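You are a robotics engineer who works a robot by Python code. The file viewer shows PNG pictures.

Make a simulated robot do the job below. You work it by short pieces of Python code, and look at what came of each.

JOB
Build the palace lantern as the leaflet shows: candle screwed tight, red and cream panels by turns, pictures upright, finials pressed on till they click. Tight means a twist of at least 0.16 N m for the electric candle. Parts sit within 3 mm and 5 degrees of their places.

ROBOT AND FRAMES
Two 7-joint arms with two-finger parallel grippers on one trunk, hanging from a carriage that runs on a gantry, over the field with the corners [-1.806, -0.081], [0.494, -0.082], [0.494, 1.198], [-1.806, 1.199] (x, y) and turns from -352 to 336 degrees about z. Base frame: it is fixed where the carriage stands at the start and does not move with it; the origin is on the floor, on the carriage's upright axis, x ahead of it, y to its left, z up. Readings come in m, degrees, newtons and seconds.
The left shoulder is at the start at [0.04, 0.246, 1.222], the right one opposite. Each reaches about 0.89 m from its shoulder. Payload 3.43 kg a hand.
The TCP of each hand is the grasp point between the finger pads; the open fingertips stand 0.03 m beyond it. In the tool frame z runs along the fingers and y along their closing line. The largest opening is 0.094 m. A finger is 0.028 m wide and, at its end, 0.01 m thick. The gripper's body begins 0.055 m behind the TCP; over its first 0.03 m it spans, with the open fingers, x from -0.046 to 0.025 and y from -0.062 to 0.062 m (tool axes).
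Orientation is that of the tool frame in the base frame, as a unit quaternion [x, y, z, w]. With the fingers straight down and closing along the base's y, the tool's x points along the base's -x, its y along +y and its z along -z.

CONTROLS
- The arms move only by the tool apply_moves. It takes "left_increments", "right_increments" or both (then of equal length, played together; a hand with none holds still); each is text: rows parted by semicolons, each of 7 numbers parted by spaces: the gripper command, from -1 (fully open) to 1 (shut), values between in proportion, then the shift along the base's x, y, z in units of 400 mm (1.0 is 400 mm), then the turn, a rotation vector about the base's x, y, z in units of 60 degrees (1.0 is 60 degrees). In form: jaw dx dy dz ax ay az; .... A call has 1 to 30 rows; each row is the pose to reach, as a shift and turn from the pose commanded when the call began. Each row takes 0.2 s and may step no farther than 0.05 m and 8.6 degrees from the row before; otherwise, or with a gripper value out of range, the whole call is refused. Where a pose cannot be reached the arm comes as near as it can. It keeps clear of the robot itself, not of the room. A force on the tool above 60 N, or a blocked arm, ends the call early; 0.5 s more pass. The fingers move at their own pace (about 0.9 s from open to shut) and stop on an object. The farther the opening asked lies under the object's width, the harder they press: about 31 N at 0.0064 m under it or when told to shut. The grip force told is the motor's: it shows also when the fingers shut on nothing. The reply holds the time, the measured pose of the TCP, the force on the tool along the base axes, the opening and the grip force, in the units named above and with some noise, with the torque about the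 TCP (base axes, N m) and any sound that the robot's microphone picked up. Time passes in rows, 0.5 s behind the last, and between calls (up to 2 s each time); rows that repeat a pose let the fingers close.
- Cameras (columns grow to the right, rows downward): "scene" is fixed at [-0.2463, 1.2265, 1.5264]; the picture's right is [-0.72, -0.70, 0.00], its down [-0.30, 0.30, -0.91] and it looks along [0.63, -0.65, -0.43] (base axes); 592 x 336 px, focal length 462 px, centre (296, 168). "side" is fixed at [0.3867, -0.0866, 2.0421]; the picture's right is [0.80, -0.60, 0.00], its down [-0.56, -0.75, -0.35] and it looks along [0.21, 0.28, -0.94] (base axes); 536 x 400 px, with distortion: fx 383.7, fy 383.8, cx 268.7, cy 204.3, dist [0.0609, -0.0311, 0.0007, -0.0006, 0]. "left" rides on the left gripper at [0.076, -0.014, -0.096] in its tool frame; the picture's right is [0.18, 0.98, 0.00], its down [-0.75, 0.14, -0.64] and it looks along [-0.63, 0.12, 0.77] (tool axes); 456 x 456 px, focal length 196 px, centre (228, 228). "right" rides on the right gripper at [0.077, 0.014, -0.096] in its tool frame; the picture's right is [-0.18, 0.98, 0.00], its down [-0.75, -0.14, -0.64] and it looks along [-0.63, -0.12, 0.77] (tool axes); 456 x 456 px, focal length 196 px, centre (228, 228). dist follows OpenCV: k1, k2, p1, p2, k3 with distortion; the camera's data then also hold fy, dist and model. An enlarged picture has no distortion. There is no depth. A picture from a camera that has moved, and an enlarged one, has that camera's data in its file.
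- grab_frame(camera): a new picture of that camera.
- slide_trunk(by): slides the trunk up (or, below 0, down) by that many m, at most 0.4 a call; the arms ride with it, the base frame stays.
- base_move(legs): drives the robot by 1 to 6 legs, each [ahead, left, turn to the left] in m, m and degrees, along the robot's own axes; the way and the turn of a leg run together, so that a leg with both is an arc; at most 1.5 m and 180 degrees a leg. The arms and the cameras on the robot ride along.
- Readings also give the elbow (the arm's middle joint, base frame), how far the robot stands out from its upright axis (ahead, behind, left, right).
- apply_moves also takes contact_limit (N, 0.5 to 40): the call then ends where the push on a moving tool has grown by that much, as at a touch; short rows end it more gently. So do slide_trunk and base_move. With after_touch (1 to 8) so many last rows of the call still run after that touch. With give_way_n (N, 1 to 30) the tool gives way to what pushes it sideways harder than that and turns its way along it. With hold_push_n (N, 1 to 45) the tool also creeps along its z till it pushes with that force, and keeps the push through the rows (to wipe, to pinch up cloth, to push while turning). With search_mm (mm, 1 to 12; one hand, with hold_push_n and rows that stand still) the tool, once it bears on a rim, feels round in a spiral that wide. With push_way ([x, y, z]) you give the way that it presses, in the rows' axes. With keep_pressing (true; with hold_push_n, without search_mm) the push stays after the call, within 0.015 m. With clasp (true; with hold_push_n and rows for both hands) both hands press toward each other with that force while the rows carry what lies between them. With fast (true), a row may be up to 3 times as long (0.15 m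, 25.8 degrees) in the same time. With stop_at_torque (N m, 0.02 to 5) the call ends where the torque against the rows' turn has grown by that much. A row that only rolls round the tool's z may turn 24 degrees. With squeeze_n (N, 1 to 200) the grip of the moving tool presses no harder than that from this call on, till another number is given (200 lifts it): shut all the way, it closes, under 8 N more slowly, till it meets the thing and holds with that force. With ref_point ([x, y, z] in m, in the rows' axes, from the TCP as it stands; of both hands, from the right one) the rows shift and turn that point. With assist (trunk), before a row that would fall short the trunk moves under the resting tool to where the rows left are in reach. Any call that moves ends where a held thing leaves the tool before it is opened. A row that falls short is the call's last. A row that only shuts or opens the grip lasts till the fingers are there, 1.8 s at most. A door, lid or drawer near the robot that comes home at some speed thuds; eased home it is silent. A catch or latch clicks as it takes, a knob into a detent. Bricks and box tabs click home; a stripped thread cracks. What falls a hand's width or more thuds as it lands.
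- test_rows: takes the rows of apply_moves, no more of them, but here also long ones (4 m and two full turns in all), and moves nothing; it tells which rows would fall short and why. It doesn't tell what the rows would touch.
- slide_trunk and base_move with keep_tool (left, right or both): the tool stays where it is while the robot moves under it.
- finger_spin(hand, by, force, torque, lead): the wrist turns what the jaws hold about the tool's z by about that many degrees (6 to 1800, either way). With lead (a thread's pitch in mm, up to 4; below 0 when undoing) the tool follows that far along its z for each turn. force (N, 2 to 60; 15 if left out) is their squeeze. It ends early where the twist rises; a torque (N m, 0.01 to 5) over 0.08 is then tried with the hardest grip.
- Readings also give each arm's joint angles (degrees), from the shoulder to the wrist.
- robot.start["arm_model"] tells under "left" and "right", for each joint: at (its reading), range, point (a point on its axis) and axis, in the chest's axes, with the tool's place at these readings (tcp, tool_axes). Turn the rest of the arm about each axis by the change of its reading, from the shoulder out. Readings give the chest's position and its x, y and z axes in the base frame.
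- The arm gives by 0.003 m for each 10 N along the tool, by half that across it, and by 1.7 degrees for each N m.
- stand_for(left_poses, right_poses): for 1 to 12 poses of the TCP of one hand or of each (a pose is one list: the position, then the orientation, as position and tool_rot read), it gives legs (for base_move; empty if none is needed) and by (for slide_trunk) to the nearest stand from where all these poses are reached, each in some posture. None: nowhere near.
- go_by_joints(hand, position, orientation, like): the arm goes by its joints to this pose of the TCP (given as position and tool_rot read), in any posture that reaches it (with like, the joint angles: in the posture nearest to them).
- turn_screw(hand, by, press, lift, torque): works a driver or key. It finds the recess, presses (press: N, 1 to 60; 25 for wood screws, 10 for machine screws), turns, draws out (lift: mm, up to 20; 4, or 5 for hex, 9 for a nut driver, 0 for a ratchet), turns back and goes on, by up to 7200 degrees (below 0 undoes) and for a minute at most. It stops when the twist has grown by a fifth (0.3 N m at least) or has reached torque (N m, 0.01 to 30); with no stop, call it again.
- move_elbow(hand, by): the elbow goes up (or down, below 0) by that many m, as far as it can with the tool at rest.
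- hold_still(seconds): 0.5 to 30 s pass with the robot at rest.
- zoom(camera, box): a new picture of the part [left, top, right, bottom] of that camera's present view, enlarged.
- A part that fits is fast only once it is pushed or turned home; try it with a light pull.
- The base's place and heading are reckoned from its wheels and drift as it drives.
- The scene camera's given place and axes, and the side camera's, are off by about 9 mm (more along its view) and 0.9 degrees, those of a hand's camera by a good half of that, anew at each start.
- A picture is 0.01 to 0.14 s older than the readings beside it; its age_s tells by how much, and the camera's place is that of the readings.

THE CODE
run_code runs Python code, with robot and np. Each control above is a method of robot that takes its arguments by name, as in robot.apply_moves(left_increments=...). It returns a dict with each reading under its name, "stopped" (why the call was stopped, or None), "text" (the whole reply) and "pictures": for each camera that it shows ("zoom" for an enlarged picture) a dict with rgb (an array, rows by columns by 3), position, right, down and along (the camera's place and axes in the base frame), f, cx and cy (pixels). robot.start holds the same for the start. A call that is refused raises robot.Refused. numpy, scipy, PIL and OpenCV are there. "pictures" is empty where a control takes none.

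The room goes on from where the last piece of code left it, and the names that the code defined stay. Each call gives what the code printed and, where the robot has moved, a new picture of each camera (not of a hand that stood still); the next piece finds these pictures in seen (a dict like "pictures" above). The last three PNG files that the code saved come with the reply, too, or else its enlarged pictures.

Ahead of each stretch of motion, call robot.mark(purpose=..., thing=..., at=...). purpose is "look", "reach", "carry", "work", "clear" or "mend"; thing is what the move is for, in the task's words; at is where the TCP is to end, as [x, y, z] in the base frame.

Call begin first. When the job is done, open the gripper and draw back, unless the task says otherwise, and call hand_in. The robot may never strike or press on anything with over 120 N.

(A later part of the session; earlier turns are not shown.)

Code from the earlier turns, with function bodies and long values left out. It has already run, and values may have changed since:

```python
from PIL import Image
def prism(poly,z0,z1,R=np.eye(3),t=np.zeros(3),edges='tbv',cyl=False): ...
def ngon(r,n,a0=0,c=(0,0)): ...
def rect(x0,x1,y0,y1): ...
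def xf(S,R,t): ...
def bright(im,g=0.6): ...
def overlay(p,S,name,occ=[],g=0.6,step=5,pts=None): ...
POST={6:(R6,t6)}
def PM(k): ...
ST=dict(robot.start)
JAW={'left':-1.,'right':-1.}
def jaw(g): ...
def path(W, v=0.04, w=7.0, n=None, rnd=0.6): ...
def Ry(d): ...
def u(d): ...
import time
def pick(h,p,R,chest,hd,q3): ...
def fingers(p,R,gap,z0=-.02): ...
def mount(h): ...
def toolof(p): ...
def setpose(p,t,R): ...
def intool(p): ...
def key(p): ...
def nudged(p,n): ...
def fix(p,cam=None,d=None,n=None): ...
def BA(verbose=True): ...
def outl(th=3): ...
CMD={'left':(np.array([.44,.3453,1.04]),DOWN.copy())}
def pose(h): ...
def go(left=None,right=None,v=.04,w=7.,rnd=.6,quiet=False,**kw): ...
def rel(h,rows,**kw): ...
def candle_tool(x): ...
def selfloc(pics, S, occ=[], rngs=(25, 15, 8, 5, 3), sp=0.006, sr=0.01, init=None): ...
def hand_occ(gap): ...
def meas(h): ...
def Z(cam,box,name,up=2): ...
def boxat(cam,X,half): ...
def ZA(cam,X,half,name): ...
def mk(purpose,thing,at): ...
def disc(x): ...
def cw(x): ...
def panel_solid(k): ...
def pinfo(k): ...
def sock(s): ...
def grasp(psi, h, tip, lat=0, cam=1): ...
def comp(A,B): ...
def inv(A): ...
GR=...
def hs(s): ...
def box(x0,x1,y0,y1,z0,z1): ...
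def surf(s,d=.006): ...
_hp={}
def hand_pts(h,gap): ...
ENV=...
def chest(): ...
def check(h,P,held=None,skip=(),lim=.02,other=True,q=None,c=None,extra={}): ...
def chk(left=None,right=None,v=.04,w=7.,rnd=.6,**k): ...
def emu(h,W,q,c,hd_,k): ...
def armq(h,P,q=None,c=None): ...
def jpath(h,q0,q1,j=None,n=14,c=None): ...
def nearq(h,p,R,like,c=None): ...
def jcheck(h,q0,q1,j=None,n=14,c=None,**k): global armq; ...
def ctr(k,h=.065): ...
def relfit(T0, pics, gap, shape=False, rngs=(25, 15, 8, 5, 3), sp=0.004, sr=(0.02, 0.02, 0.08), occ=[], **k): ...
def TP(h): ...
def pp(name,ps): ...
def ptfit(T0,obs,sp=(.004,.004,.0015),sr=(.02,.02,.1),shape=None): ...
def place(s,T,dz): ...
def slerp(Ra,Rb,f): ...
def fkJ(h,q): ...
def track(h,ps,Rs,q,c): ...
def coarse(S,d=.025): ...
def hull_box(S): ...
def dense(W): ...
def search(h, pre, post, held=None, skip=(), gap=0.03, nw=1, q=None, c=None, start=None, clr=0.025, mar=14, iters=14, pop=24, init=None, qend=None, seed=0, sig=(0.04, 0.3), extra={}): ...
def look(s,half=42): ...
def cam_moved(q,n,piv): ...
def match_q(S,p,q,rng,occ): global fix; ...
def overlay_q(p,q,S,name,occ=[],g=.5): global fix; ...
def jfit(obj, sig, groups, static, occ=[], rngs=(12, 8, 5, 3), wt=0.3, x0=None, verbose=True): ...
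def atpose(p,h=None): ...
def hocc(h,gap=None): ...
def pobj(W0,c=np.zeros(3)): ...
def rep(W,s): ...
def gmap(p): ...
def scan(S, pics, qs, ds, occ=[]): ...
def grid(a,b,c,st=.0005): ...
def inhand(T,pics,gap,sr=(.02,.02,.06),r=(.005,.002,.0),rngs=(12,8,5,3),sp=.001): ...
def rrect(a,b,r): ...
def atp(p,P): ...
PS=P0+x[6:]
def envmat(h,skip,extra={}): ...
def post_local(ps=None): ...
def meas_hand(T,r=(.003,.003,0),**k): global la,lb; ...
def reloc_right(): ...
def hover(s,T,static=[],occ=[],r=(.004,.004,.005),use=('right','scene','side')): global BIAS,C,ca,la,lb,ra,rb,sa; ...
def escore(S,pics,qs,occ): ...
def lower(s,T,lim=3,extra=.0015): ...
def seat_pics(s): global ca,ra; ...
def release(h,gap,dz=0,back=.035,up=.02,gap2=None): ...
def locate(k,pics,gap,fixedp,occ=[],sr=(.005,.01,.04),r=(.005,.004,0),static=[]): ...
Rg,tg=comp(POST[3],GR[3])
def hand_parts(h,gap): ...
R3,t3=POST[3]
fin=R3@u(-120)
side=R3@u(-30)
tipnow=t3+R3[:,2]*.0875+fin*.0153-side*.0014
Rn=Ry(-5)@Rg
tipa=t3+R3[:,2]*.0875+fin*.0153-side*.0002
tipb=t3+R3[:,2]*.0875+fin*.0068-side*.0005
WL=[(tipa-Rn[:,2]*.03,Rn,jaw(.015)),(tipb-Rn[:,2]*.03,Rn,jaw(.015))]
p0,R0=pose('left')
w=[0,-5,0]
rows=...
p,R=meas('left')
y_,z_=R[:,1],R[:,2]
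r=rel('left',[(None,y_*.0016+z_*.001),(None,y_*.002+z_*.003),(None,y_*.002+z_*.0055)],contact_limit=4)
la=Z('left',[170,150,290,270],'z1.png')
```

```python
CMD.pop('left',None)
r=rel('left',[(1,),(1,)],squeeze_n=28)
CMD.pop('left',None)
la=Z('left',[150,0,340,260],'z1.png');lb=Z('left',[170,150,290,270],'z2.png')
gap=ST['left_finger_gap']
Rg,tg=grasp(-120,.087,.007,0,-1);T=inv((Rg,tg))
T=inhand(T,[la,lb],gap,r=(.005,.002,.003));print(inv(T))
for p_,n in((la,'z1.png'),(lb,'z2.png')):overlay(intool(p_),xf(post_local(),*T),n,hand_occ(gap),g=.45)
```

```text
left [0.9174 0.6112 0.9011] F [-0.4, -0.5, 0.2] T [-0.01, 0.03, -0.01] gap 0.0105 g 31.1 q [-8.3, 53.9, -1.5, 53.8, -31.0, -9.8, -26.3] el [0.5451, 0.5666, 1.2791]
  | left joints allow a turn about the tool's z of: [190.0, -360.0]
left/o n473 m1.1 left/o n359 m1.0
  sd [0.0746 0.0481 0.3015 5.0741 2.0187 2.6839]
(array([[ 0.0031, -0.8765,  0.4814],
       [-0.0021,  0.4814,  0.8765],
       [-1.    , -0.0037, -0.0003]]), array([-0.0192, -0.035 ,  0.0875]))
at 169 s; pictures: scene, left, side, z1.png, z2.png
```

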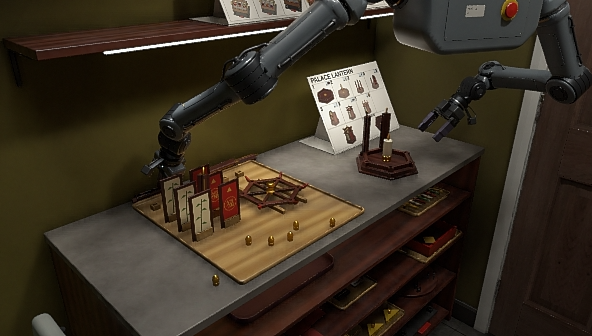

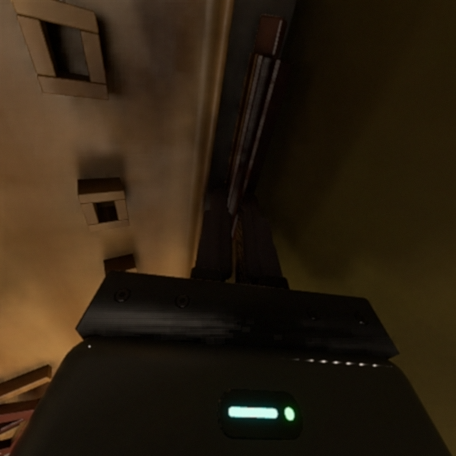

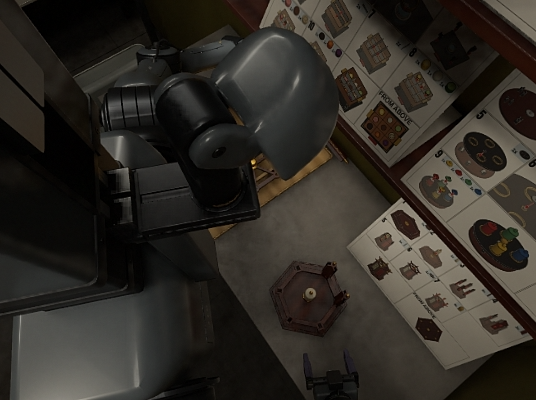

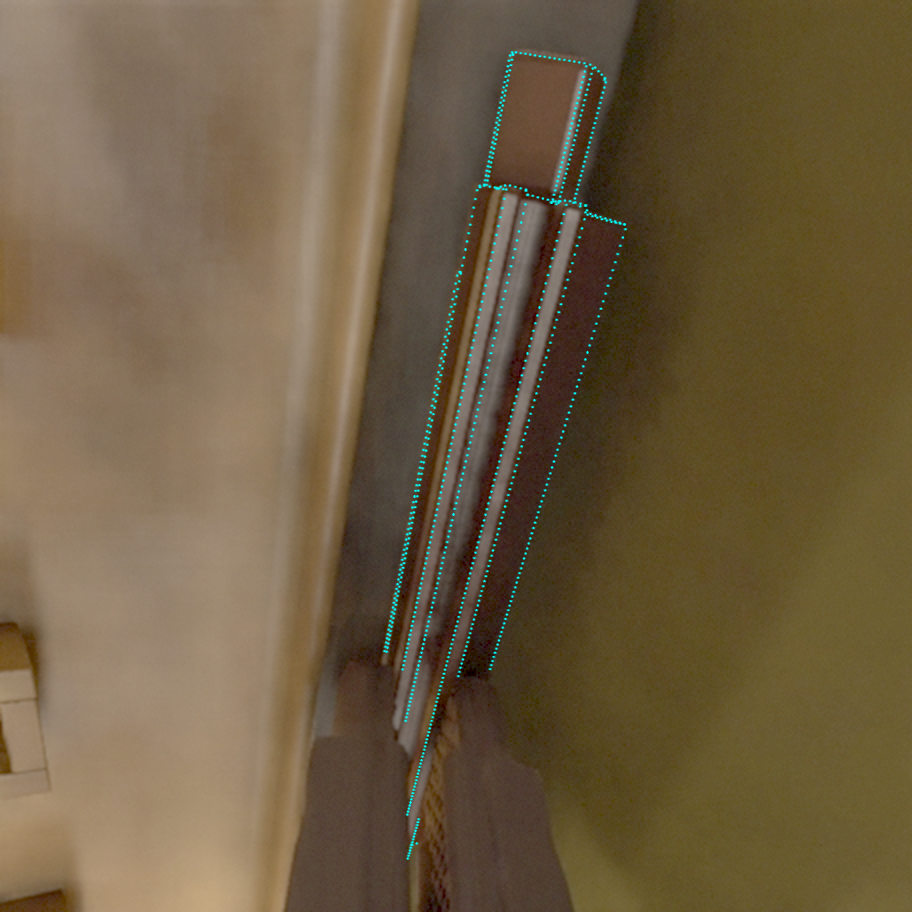

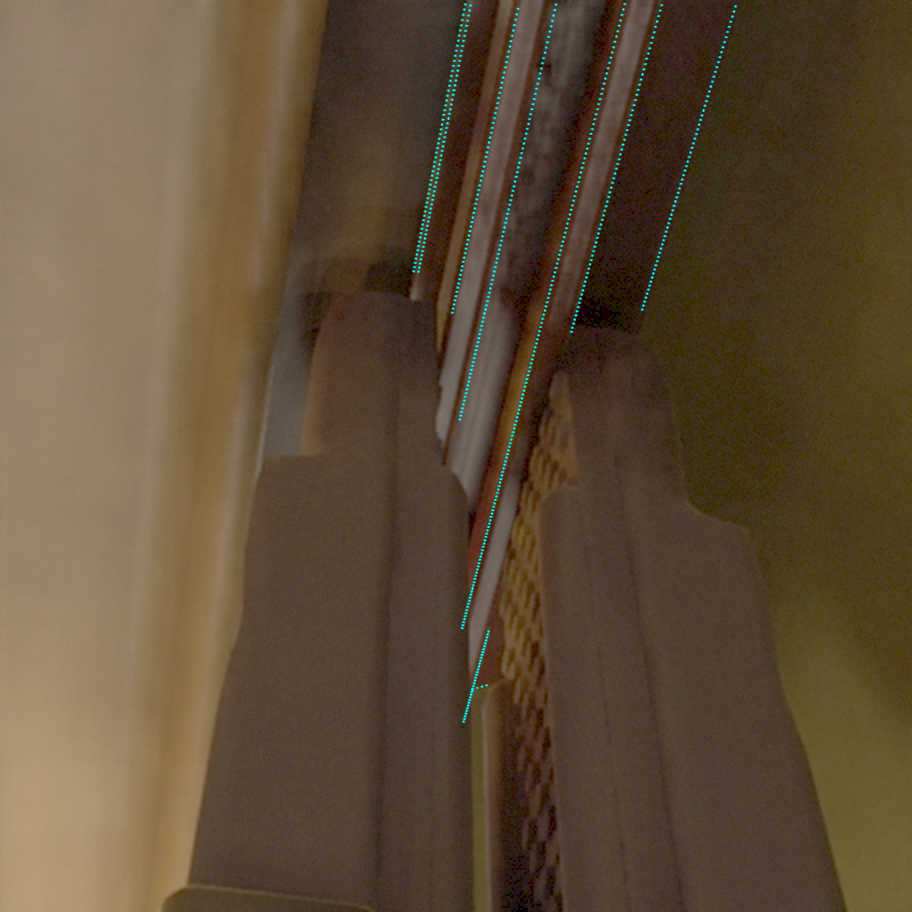

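```python
ENV.pop('P3',None);print(ENV.keys())
held=xf(post_local(),*T)
p,R=pose('left');pe,Re=place('e',T,PS[7]+.007);print(pe,Re.round(2))
pre=[(p+[-.002,0,.015],None),(p+[-.012,0,.05],None)]
post=[(pe+[0,0,.03],Re),(pe,Re)]
t0=time.time()
WL=search('left',pre,post,held=held,gap=.011,nw=2,iters=22,pop=30,sig=(.05,.4),clr=.03);print(time.time()-t0)
for a in WL:print(a[0].round(3),a[1][:,2].round(2),a[1][:,0].round(2))
```

```text
dict_keys(['wall', 'sidewall', 'table', 'shelf', 'leaflet', 'tray', 'rim', 'holders', 'crown', 'base', 'candle', 'R1', 'R2', 'R3', 'C1', 'C2', 'C3', 'F1', 'P1', 'F2', 'F3', 'F4', 'P4', 'F5', 'P5', 'F6', 'Sc', 'Sb'])
[ 0.4838 -0.0187  1.0062] [[-0.    0.96 -0.27]
 [ 0.   -0.27 -0.96]
 [-1.   -0.   -0.  ]]
cost 44.5 rows 22 len 0.87 clear 17 arm 27 margin 14 err 0.008 [-17.  17. -25.  92. -54.  19. -12.]
25.85750436782837
[0.914 0.613 0.917] [ 0.49 -0.   -0.87] [-0.01  1.   -0.01]
[0.904 0.613 0.952] [ 0.49 -0.   -0.87] [-0.01  1.   -0.01]
[0.807 0.374 1.044] [ 0.61 -0.16 -0.77] [-0.42  0.76 -0.49]
[0.619 0.22  1.064] [ 0.17 -0.79 -0.59] [-0.19  0.56 -0.8 ]
[ 0.484 -0.019  1.036] [-0.27 -0.96 -0.  ] [-0.  0. -1.]
[ 0.484 -0.019  1.006] [-0.27 -0.96 -0.  ] [-0.  0. -1.]
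at 169 s; pictures: none, as the robot has not moved
```

```python
p0_,R0_=place('e',T,0)
A=chk(left=WL+[(p0_,R0_)],held=held,lim=.035)
print([round(a[1],4) for a in A['left']])
print(np.array([a[0] for a in A['left']]).round())
```

```text
left n 25 ik err 0.0001 min margin 14 q end [-15.  17. -26.  87. -55.  21. -15.] el [0.41 0.42 1.16]
   clear: held-base -5.3@24, held-wall 2.7@0, fing-wall 10.2@0, fing-rim 10.3@0, body-wall 11.4@0, held-table 11.8@0, held-rim 12.3@0, held-tray 14.4@0, fing-tray 18.0@0, cam-table 18.6@24, body-R3 20.0@3, fing-table 21.3@0, cam-base 21.7@23, body-C3 30.4@2, fing-holders 30.9@0, held-candle 31.5@20, fore-shelf 32.3@3, wrist-R3 33.6@0, wrist-C3 33.6@0, wrist-shelf 34.6@8
[np.float64(0.0), np.float64(0.0), np.float64(0.0), np.float64(0.0001), np.float64(0.0), np.float64(0.0), np.float64(0.0), np.float64(0.0), np.float64(0.0), np.float64(0.0), np.float64(0.0), np.float64(0.0), np.float64(0.0), np.float64(0.0), np.float64(0.0), np.float64(0.0), np.float64(0.0), np.float64(0.0), np.float64(0.0), np.float64(0.0), np.float64(0.0), np.float64(0.0), np.float64(0.0), np.float64(0.0), np.float64(0.0)]
[[-12.  55.   1.  58. -32. -11. -24.]
 [-20.  58.   7.  67. -33. -13. -18.]
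 [-28.  57.  13.  77. -33. -16. -11.]
 [-33.  55.  18.  86. -34. -20.  -4.]
 [-36.  51.  21.  93. -34. -24.   2.]
 [-38.  48.  23. 101. -35. -28.   7.]
 [-38.  44.  24. 107. -34. -32.  12.]
 [-39.  41.  23. 114. -33. -36.  17.]
 [-39.  37.  22. 119. -32. -39.  20.]
 [-41.  36.  23. 122. -35. -36.  23.]
 [-44.  35.  24. 125. -39. -31.  25.]
 [-46.  35.  24. 127. -42. -25.  26.]
 [-48.  34.  23. 128. -44. -20.  27.]
 [-49.  34.  22. 129. -45. -15.  26.]
 [-49.  34.  19. 130. -47. -10.  25.]
 [-48.  33.  16. 129. -48.  -6.  23.]
 [-46.  32.  10. 127. -48.  -3.  19.]
 [-42.  30.   4. 124. -48.  -0.  15.]
 [-38.  28.  -2. 121. -49.   3.  10.]
 [-34.  26.  -8. 116. -50.   6.   5.]
 [-29.  23. -13. 111. -51.   9.   1.]
 [-24.  20. -19. 105. -53.  12.  -4.]
 [-19.  18. -23.  97. -54.  16.  -9.]
 [-17.  17. -26.  90. -55.  19. -13.]
 [-15.  17. -26.  87. -55.  21. -15.]]
at 169 s; pictures: none, as the robot has not moved
```

```python
mk('carry','post',p0_)
r=go(left=WL)
print(ST['left_finger_gap'])
T=hover('e',T)
```

```text
left [ 0.4859 -0.0207  1.0079] F [-0.6, -0.4, -0.5] T [0.02, -0.02, 0.02] gap 0.0105 g 31.0 q [-17.3, 17.0, -24.9, 92.4, -54.5, 18.0, -11.8] el [0.3982, 0.428, 1.1604]
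  | left joints allow a turn about the tool's z of: [220.0, -190.0]
  left err mm [ 0.4 -0.4  2.2] deg [0.36 0.03 0.16]
0.0105
left/o n539 m1.4 left/o n451 m0.9
  sd [0.027  0.0467 0.2291 2.5007 1.119  1.4793]
scan [ 3.5  1.  -0.5]
left scan [-0.1961  0.0552 -0.9992]
left/o n531 m1.1 left/s n156 m1.7 left/o n429 m0.8 right/o n275 m1.7 right/s n700 m0.8 right/o n297 m0.9 right/s n465 m0.8 scene/o n310 m0.7 scene/s n646 m0.7 side/o n174 m1.1 side/s n832 m0.6
  sd [0.0566 0.1326 0.049  1.2536 0.8191 3.0515]
tenon end vs socket mm [3.5768 3.0552 5.9932] rot deg [1.0338 0.001  1.9093]
true-reading [ 3.0126  1.6371 -3.0426] [ 0.0071 -0.0329  0.0968]
grasp [-0.0202 -0.0344  0.0869]
at 174 s; pictures: scene, left, side, z1.png, z2.png, z3.png
```

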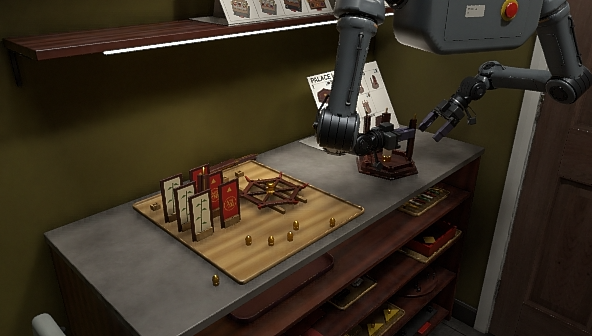

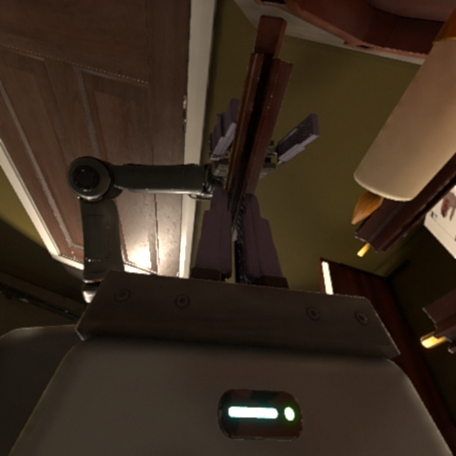

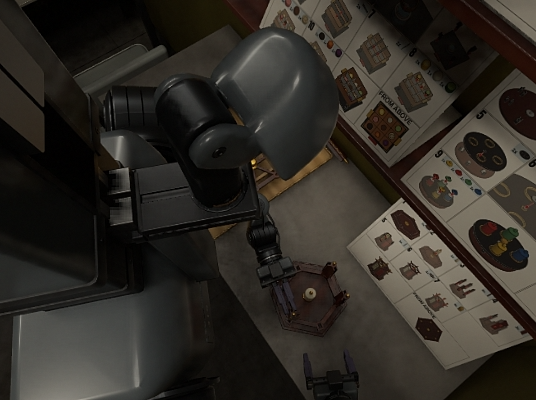

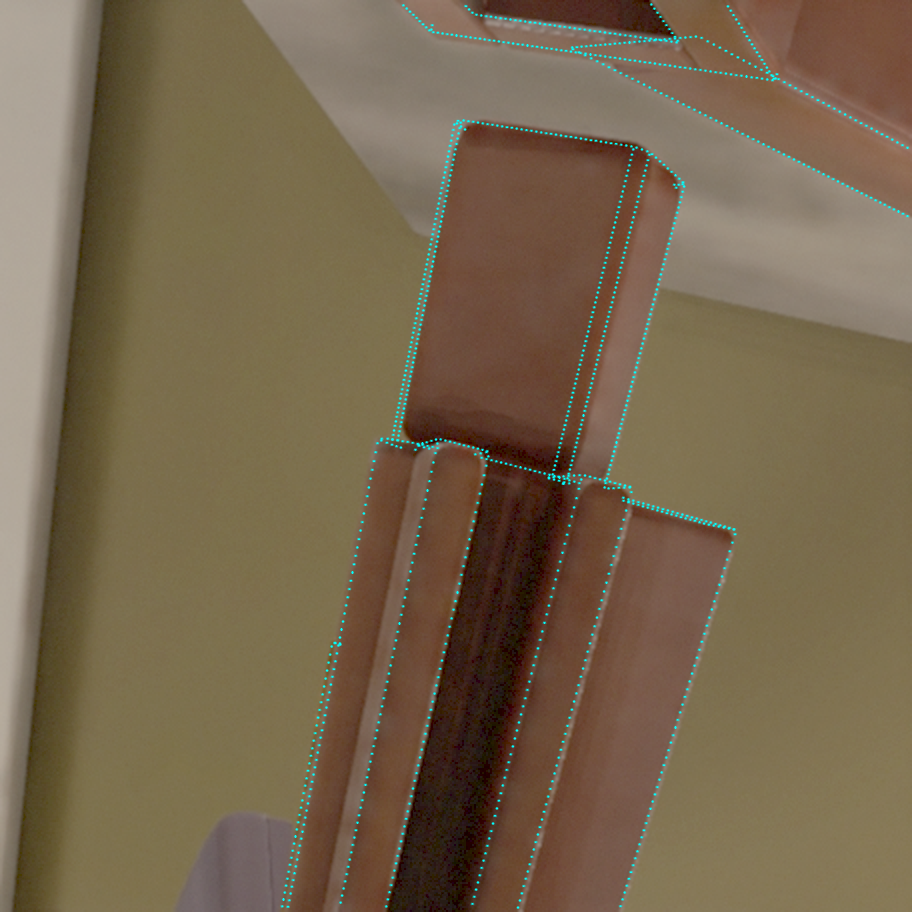

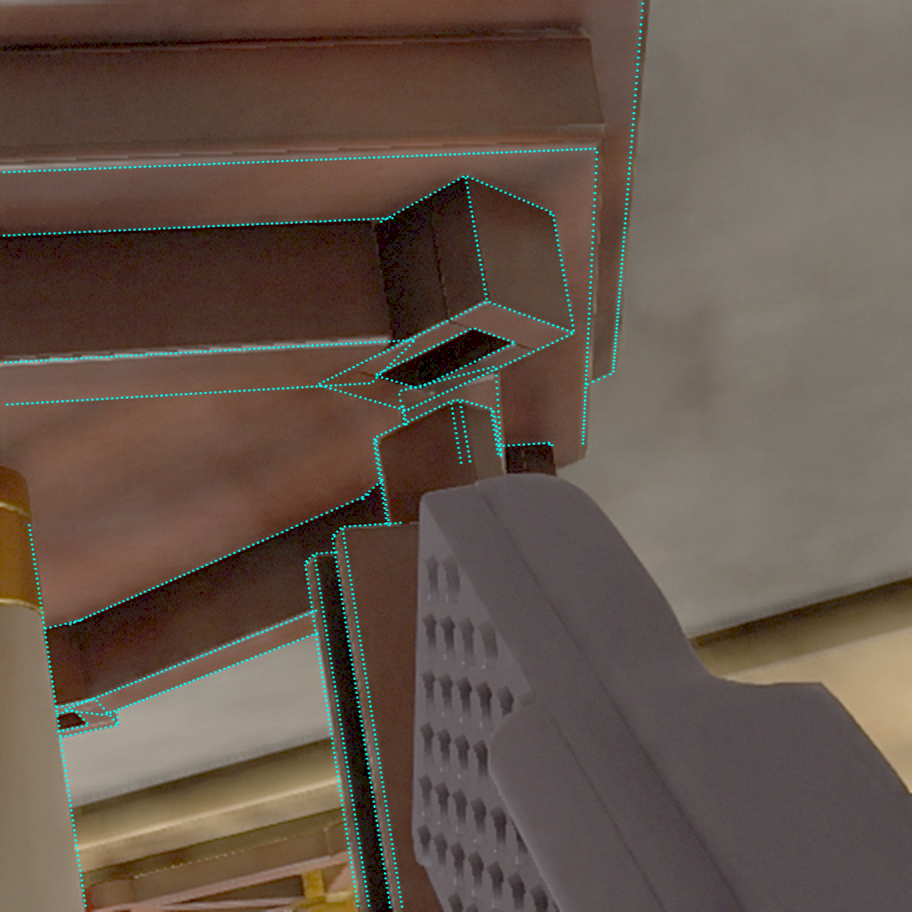

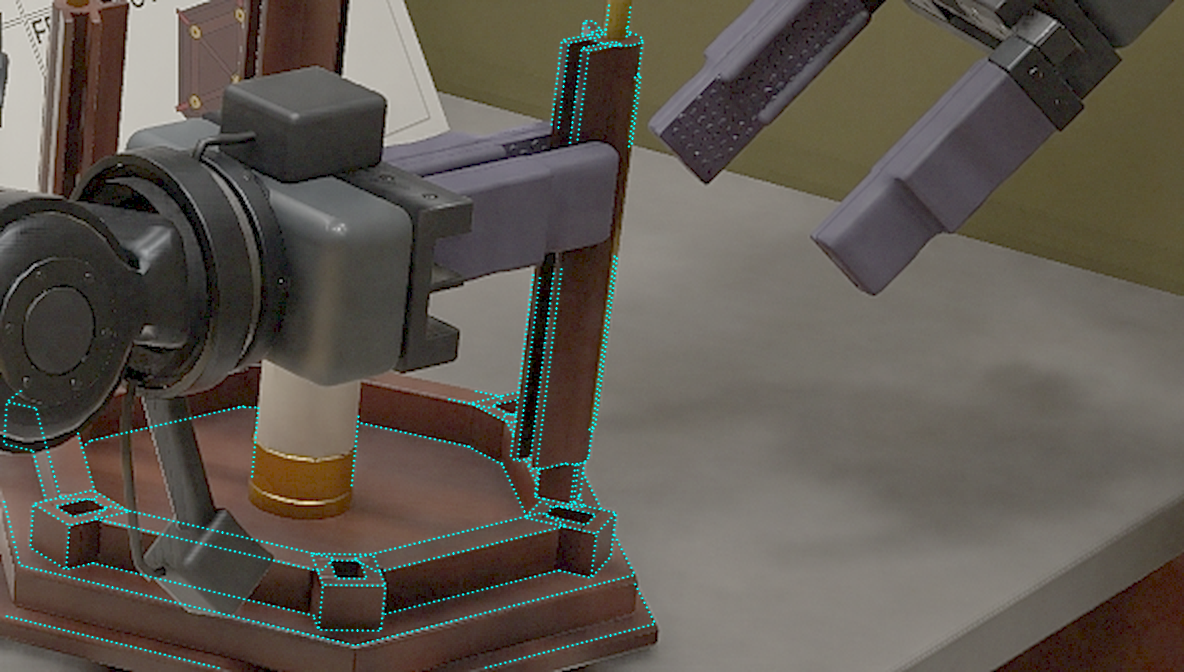

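```python
r=lower('e',T)
seat_pics('e')
```

```text
corr [ -2.3323  -1.6085 -20.2794] [-1.0338 -0.001  -1.9093]
STOPPED stopped in row 8 (left hand): the force on the tool changed by as much as was asked; the commanded pose now lies on the row's line, as far along as the tool got
left [ 0.4838 -0.0228  0.987 ] F [1.2, 0.4, 0.4] T [0.02, 0.02, 0.01] gap 0.0105 g 31.1 q [-13.5, 16.9, -27.6, 85.5, -56.2, 21.9, -15.1] el [0.4188, 0.4166, 1.1552]
  | left joints allow a turn about the tool's z of: [220.0, -200.0]
  | stopped in row 8 (left hand): the force on the tool changed by as much as was asked; the commanded pose now lies on the row's line, as far along as the tool got
above seat (reading) mm [ 0.2323 -0.4915 -0.6206]
at 177 s; pictures: scene, left, side, z1.png, z2.png
```

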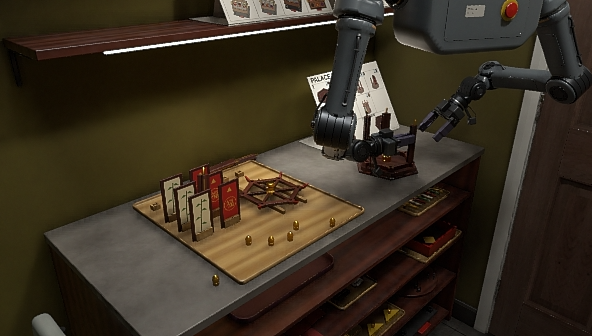

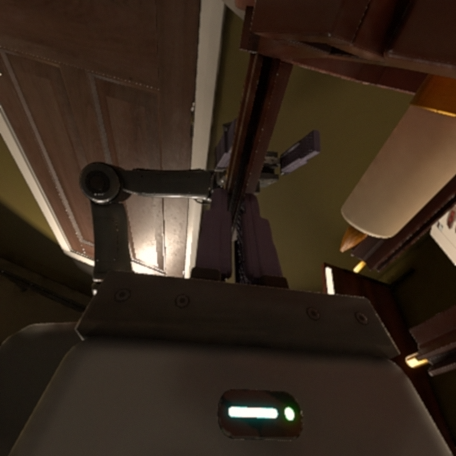

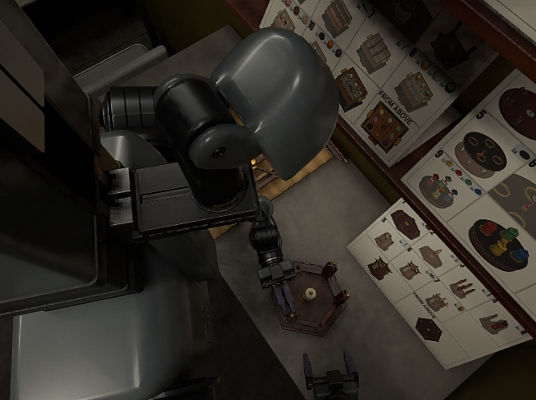

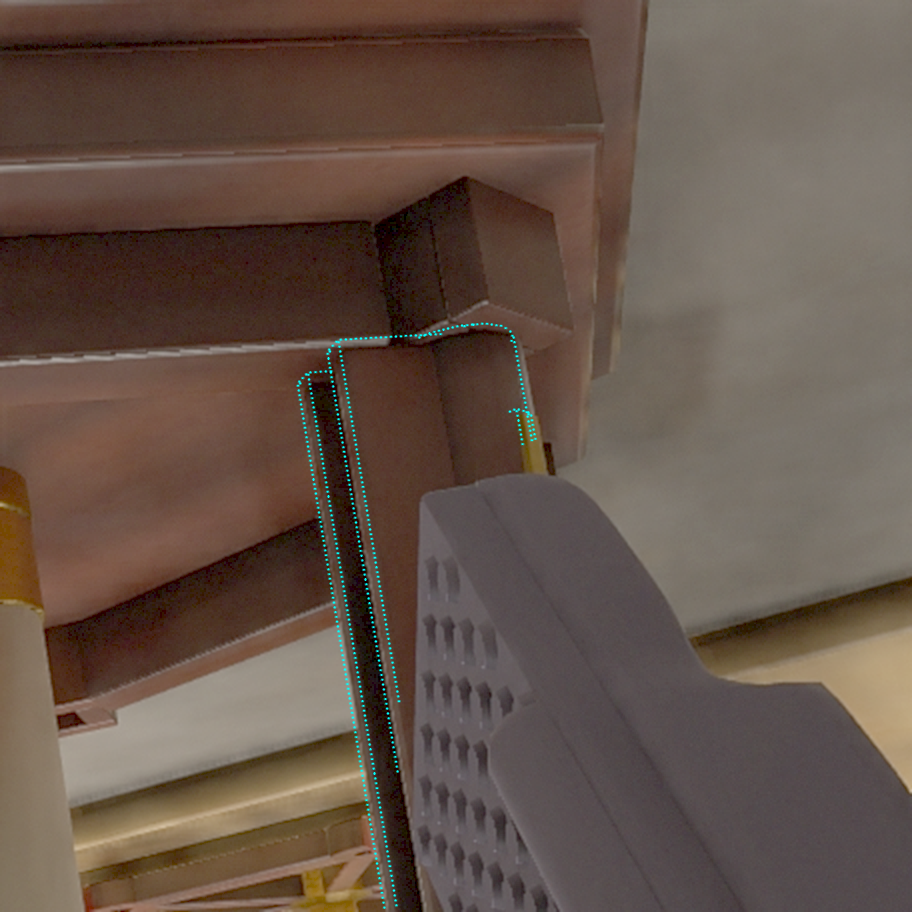

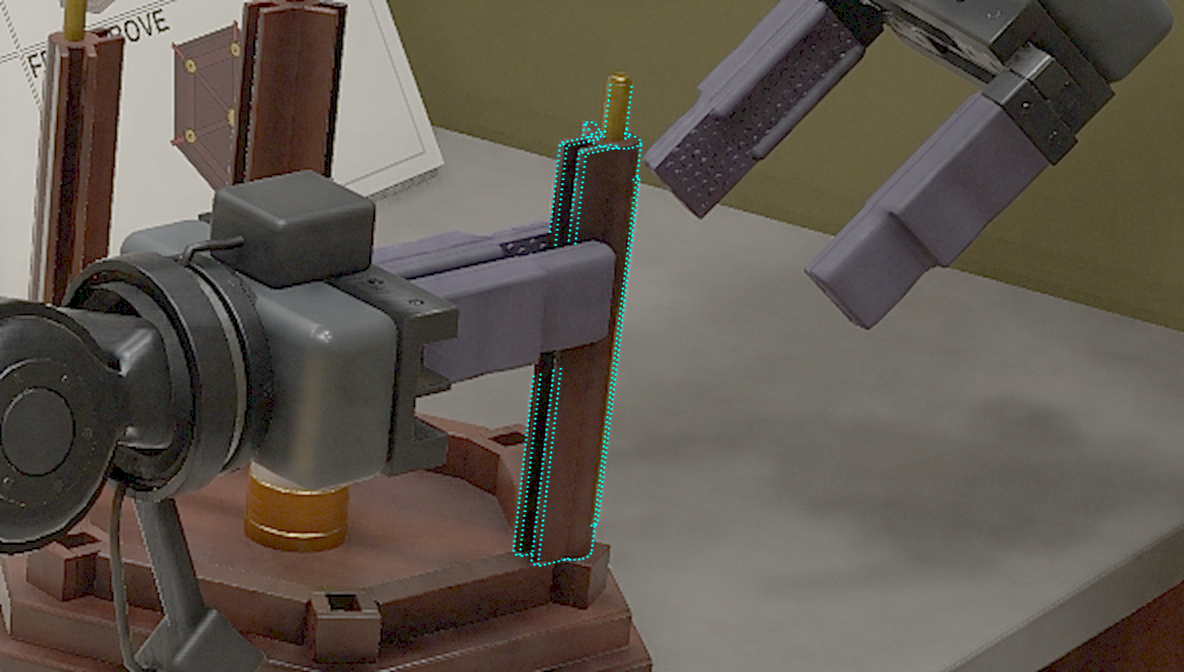

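```python
ENV['Se']=xf(post_local(),*sock('e'))
X=np.array([.925,.36,.878])
ca=ZA('scene',X,42,'z1.png');overlay(ca,PM(4)+PM(5),'z1.png',g=.45)
sa=ZA('side',X,60,'z2.png');overlay(sa,PM(4)+PM(5),'z2.png',g=.45)
cb=ZA('scene',X,42,'z3.png');Image.fromarray(bright(cb['rgb'],.45)).save('z3.png')
for k in(4,5):print(POST[k][0].round(3),POST[k][1])
```

```text
[[-0.997  0.051 -0.062]
 [ 0.058 -0.074 -0.996]
 [-0.056 -0.996  0.071]] [0.919  0.4778 0.8754]
[[-0.006 -0.999 -0.045]
 [ 0.012  0.045 -0.999]
 [ 1.    -0.006  0.012]] [0.9388 0.3743 0.8713]
at 177 s; pictures: z1.png, z2.png, z3.png
```

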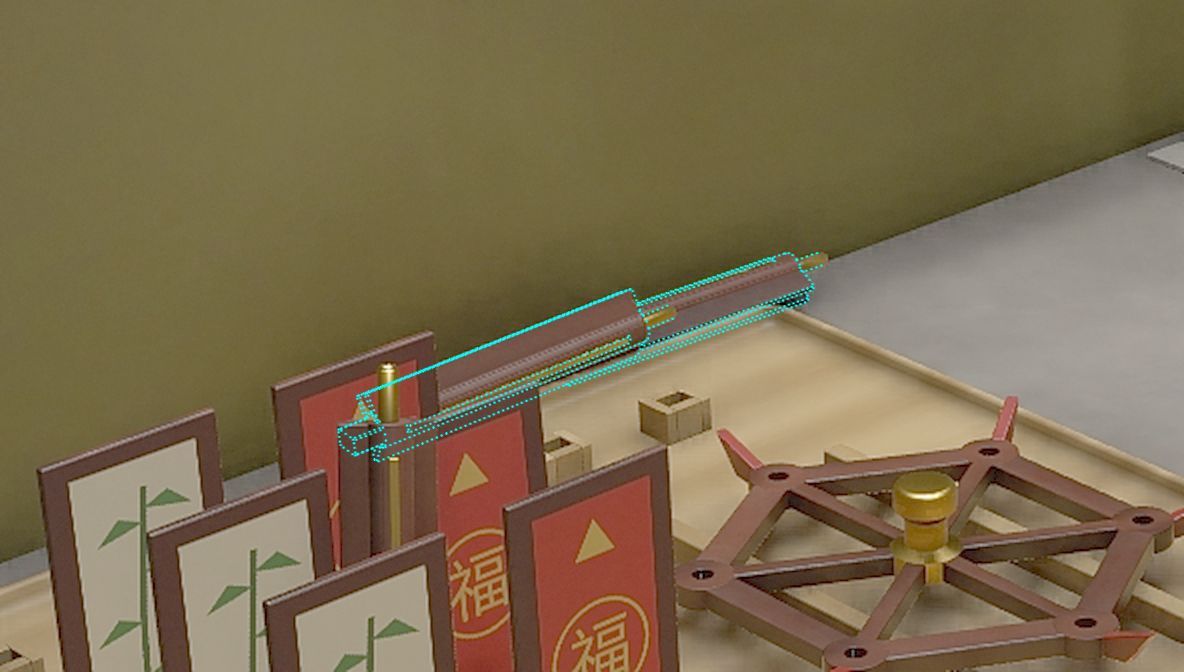

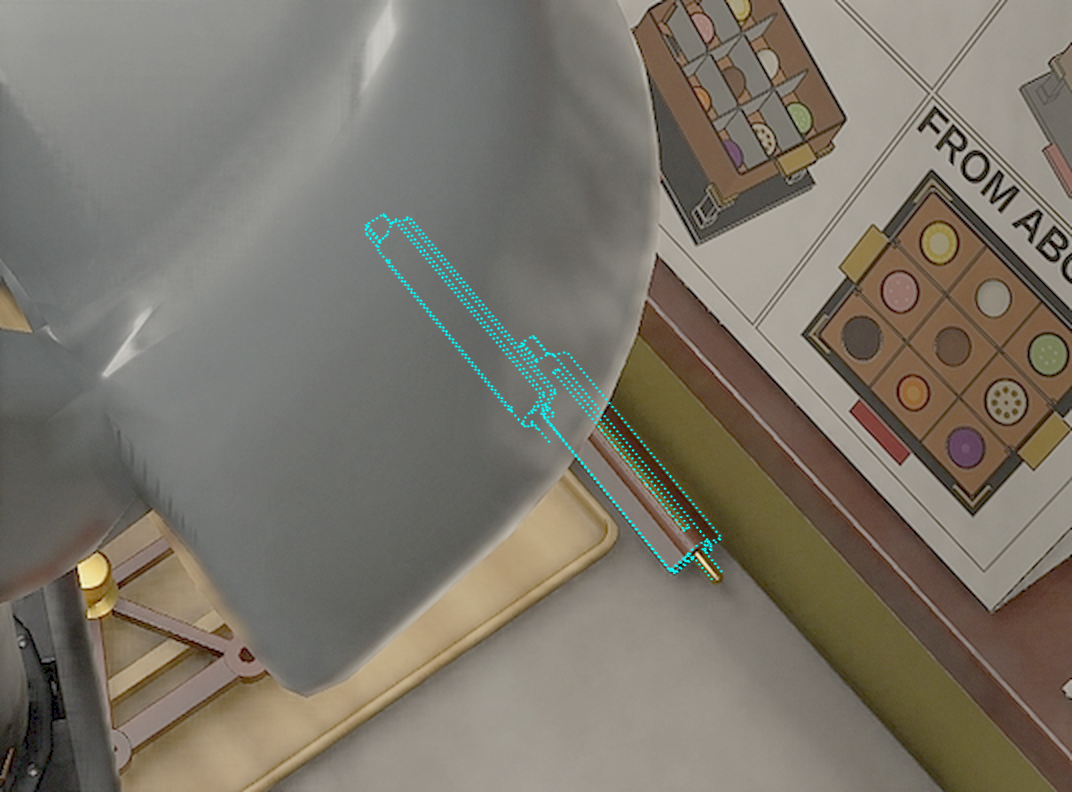

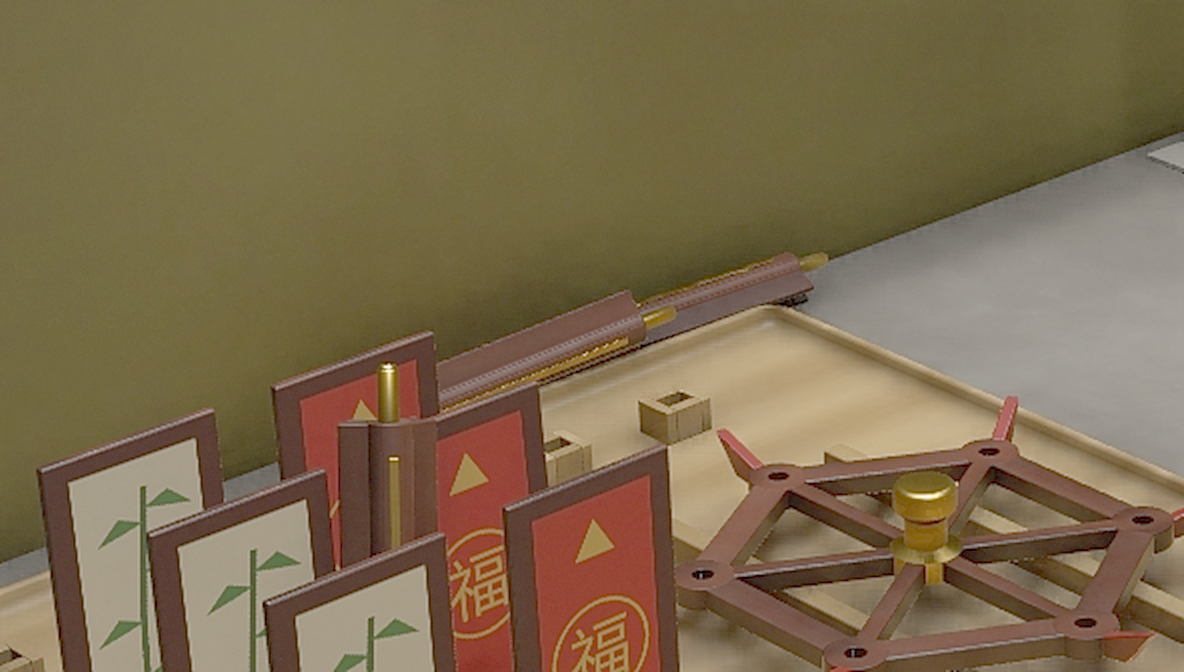

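```python
for k in('rim','tray'):
    for s_ in ENV[k]:print(k,{a:(np.round(b,4).tolist() if a in('B','T') else '') for a,b in s_.items()})
GR[4]=grasp(-58,.087,-.0035,-.0044,-1)
Rpk,ppk=comp(POST[4],GR[4]);print(ppk,Rpk.round(3))
p,R=pose('left');b=-R[:,2]
pre=[(p+b*.035+[0,0,.02],None)]
post=[(ppk-Rpk[:,2]*.06,Rpk),(ppk-Rpk[:,2]*.028,Rpk)]
WL=search('left',pre,post,gap=.034,nw=2,iters=22,pop=30,sig=(.05,.4),clr=.03)
WL=[(a[0],a[1],jaw(g)) for a,g in zip(WL,(.018,.034,.034,.034,.034))]
j0=JAW['left'];JAW['left']=jaw(.018)
A=chk(left=WL+[(ppk,Rpk,jaw(.031))],lim=.03);JAW['left']=j0
T4=inv(GR[4]);pf,Rf=place('f',T4,0)
print(pf,Rf.round(2))
```

```text
rim {'B': [[0.904, 0.271, 0.86], [0.911, 0.271, 0.86], [0.911, 0.728, 0.86], [0.904, 0.728, 0.86]], 'T': [[0.904, 0.271, 0.871], [0.911, 0.271, 0.871], [0.911, 0.728, 0.871], [0.904, 0.728, 0.871]], 'e': '', 'cyl': ''}
rim {'B': [[0.415, 0.271, 0.86], [0.9135, 0.271, 0.86], [0.9135, 0.278, 0.86], [0.415, 0.278, 0.86]], 'T': [[0.415, 0.271, 0.871], [0.9135, 0.271, 0.871], [0.9135, 0.278, 0.871], [0.415, 0.278, 0.871]], 'e': '', 'cyl': ''}
rim {'B': [[0.415, 0.271, 0.86], [0.4225, 0.271, 0.86], [0.4225, 0.728, 0.86], [0.415, 0.728, 0.86]], 'T': [[0.415, 0.271, 0.871], [0.4225, 0.271, 0.871], [0.4225, 0.728, 0.871], [0.415, 0.728, 0.871]], 'e': '', 'cyl': ''}
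rim {'B': [[0.415, 0.721, 0.86], [0.9135, 0.721, 0.86], [0.9135, 0.728, 0.86], [0.415, 0.728, 0.86]], 'T': [[0.415, 0.721, 0.871], [0.9135, 0.721, 0.871], [0.9135, 0.728, 0.871], [0.415, 0.728, 0.871]], 'e': '', 'cyl': ''}
tray {'B': [[0.415, 0.271, 0.86], [0.911, 0.271, 0.86], [0.911, 0.728, 0.86], [0.415, 0.728, 0.86]], 'T': [[0.415, 0.271, 0.8633], [0.911, 0.271, 0.8633], [0.911, 0.728, 0.8633], [0.415, 0.728, 0.8633]], 'e': '', 'cyl': ''}
[0.902  0.3936 0.9057] [[ 0.062  0.818  0.572]
 [ 0.996 -0.01  -0.094]
 [-0.071  0.575 -0.815]]
cost 26.2 rows 16 len 0.61 clear 30 arm 56 margin 26 err 0.003 [-18.  44.  -2.  89. -20. -33. -22.]
left n 19 ik err 0.0000 min margin 27 q end [-12.  43.  -5.  82. -18. -30. -25.] el [0.5  0.54 1.23]
   clear: fing-rim -0.6@18, fing-tray 2.3@18, fing-P4 3.7@18, fing-table 5.6@18, fing-Se 5.6@0, fing-wall 11.1@18, fing-holders 12.4@18, fing-P5 12.4@18, cam-table 23.3@0, body-crown 25.9@18, cam-base 28.3@0, body-wall 29.1@18, fing-crown 30.0@12
[0.5087 0.0486 0.9851] [[ 0.    0.97 -0.26]
 [ 0.   -0.26 -0.97]
 [-1.    0.    0.  ]]
at 177 s; pictures: none, as the robot has not moved
```

```python
mk('clear','post',WL[0][0])
r=release('left',.018)
mk('reach','post',ppk)
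r=go(left=WL[1:])
la=Z('left',[150,0,340,190],'z1.png');lb=Z('left',[150,120,310,280],'z2.png');ca=ZA('scene',[.915,.39,.885],30,'z3.png')
W,L0=locate(4,[la,lb],ST['left_finger_gap'],[ca],occ=ENV['R3']+ENV['R2']+ENV['P1'])
overlay(ca,xf(post_local(),*W),'z3.png',g=.45)
```

```text
left [0.4945 0.0127 1.0076] F [-0.3, 0.1, 0.3] T [0.04, 0.01, 0.01] gap 0.0182 g 0.1 q [-17.2, 21.4, -23.8, 92.7, -57.5, 22.8, -11.8] el [0.4157, 0.4522, 1.1659]
  | left joints allow a turn about the tool's z of: [220.0, -190.0]
left [0.8855 0.3918 0.9294] F [-0.4, -0.1, -0.2] T [0.0, 0.02, 0.0] gap 0.034 g 0.1 q [-17.8, 44.9, -2.2, 90.1, -20.1, -32.9, -21.7] el [0.486, 0.5586, 1.2441]
  | left joints allow a turn about the tool's z of: [180.0, -190.0]
  left err mm [-2.2 -2.8  1.4] deg [ 0.01  0.29 -0.28]
scan [0.7353 1.2861 0.3679]
left/o n735 m1.0 left/o n749 m1.0 scene/o n136 m1.0
  sd [0.4986 0.5953 0.2558 3.0361 3.5653 3.9606]
post [ 0.9784  0.0029 -0.3167] [ 0.141   0.2745 -4.2405] tool [-2.4325 -1.2465  2.7231] [ 0.0834 -0.0528  0.0334] vs reading [-0.2132  1.5649  1.3275]
at 183 s; pictures: scene, left, side, z1.png, z2.png, z3.png
```

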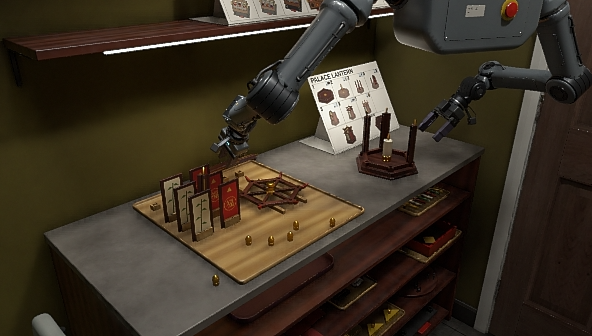

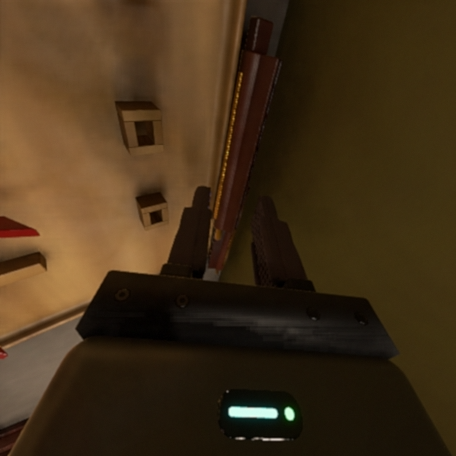

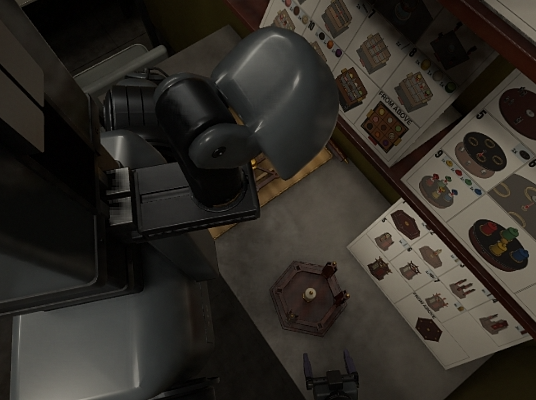

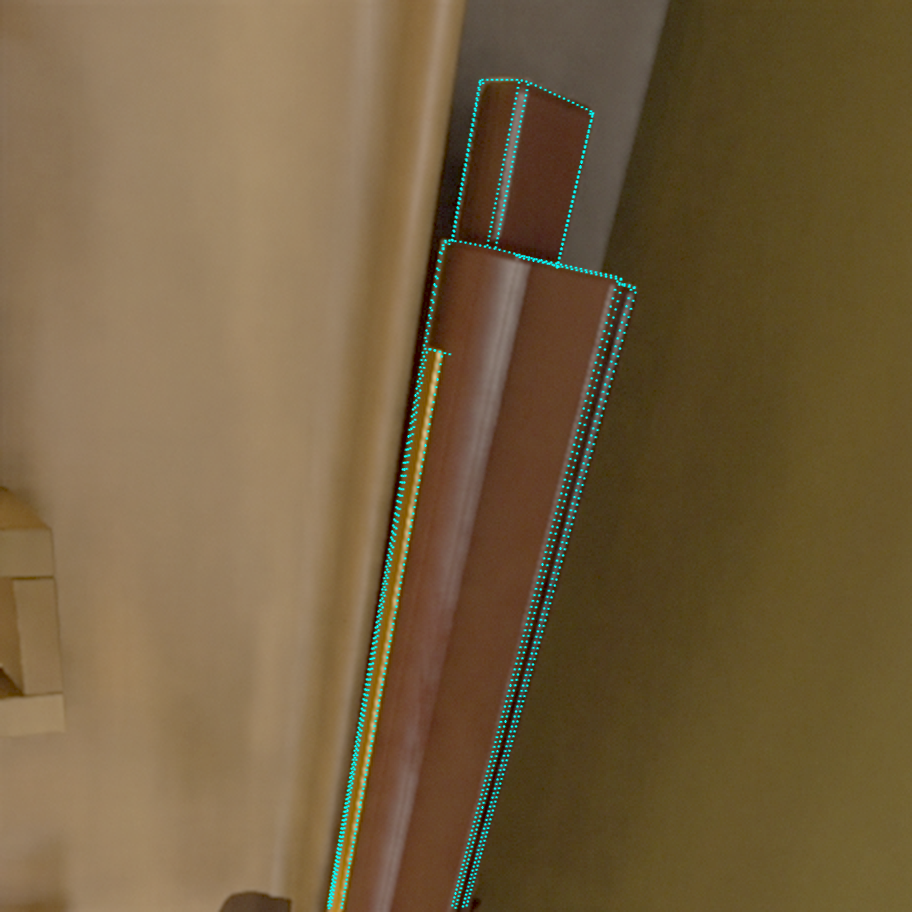

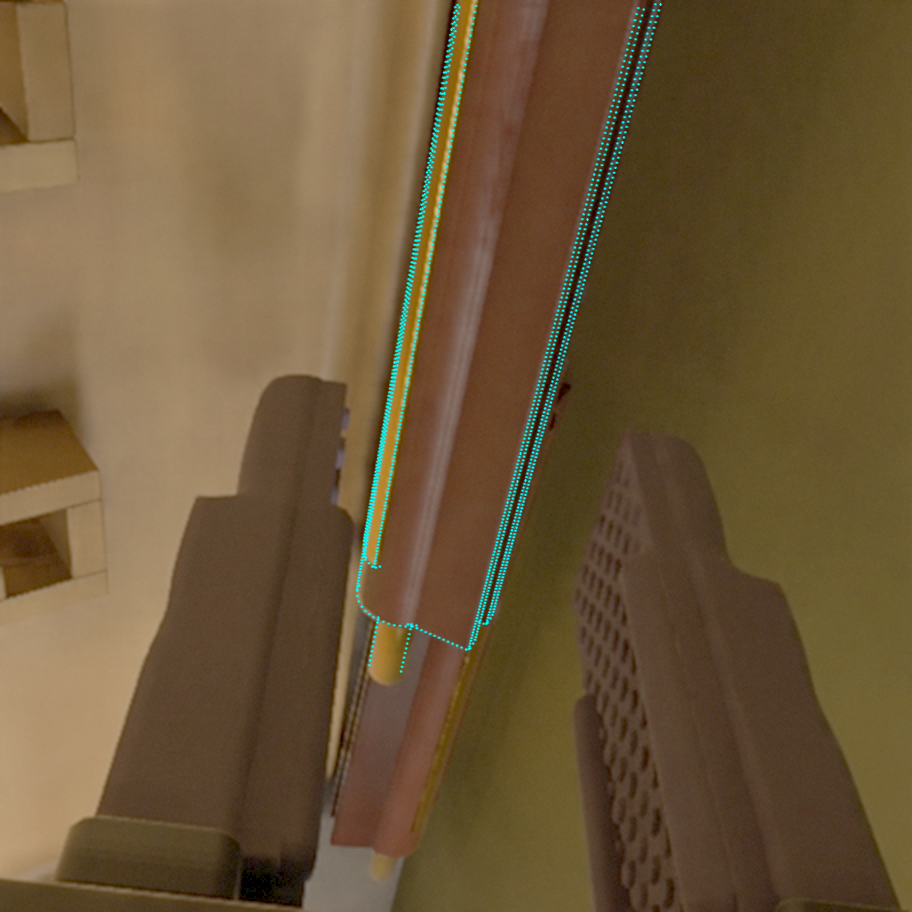

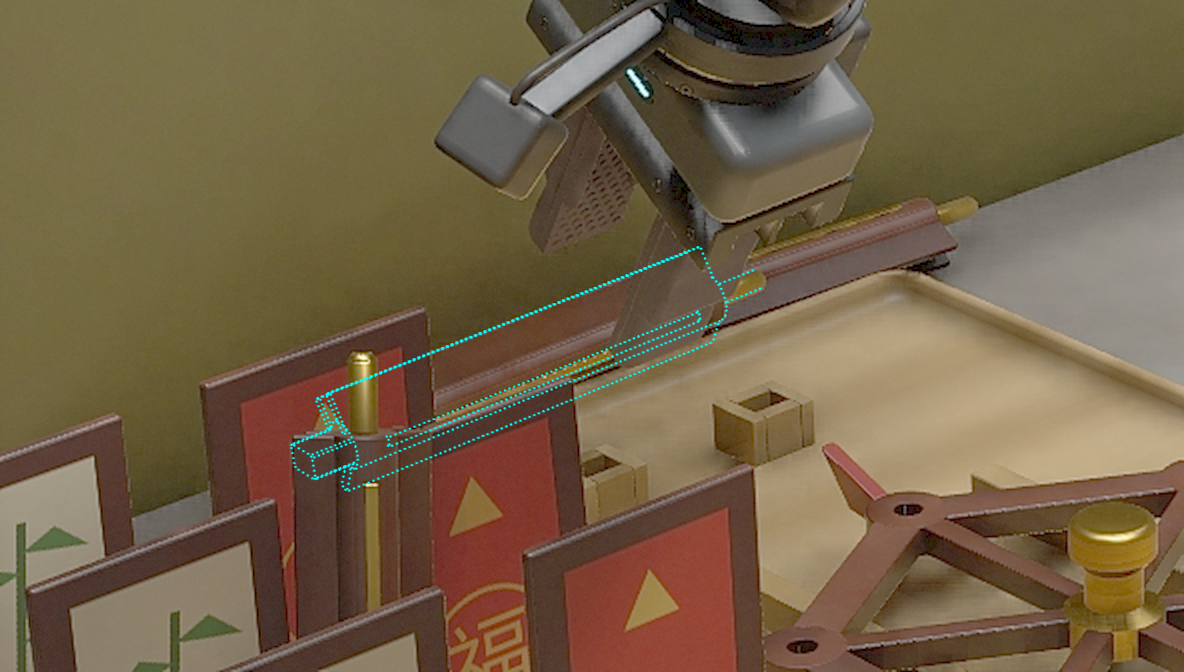

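```python
POST[4]=W;CMD['left']=L0;ENV['P4']=PM(4)
GR[4]=grasp(-56,.086,-.004,-.0044,-1)
Rpk,ppk=comp(POST[4],GR[4]);print(ppk,Rpk.round(3))
WL=[(ppk-Rpk[:,2]*.02,Rpk,jaw(.0305)),(ppk,Rpk,jaw(.0305))]
chk(left=WL,v=.006,lim=.01)
r=go(left=WL,v=.006,contact_limit=3)
la=Z('left',[150,0,340,190],'z1.png');lb=Z('left',[150,120,310,280],'z2.png')
T=inhand(inv(GR[4]),[la,lb],ST['left_finger_gap'],r=(.004,.003,.004));print(inv(T), inv(T)[1]@u(-56),inv(T)[1]@u(34))
for p_,n in((la,'z1.png'),(lb,'z2.png')):overlay(intool(p_),xf(post_local(),*T),n,hand_occ(ST['left_finger_gap']),g=.45)
```

```text
[0.9039 0.3947 0.9055] [[ 0.067  0.84   0.539]
 [ 0.995 -0.017 -0.098]
 [-0.073  0.543 -0.837]]
left n 8 ik err 0.0002 min margin 48 q end [-11.  43.  -5.  81. -22. -31. -24.] el [0.51 0.54 1.23]
   clear: fing-rim -1.6@7, fing-P4 2.4@6, fing-tray 2.5@7, fing-table 5.8@7
STOPPED stopped in row 8 (left hand): the force on the tool changed by as much as was asked; the commanded pose now lies on the row's line, as far along as the tool got
left [0.9035 0.3933 0.9083] F [-0.3, 0.1, 1.1] T [0.02, 0.0, 0.01] gap 0.0301 g 0.1 q [-11.1, 43.4, -5.0, 82.1, -23.0, -31.0, -23.0] el [0.5074, 0.5367, 1.2298]
  | left joints allow a turn about the tool's z of: [190.0, -210.0]
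  | stopped in row 8 (left hand): the force on the tool changed by as much as was asked; the commanded pose now lies on the row's line, as far along as the tool got
  left err mm [-2.1  0.2  3.3] deg [-0.08  0.28  0.03]
left/o n718 m0.8 left/o n851 m0.7
  sd [0.0359 0.0241 0.1273 2.0265 1.9332 2.1463]
(array([[ 0.0022, -0.8167, -0.577 ],
       [ 0.0005, -0.577 ,  0.8167],
       [-1.    , -0.0021, -0.0009]]), array([ 0.014 , -0.0276,  0.0862])) 0.030755631928065668 -0.003810667023413306
at 185 s; pictures: scene, left, side, z1.png, z2.png
```

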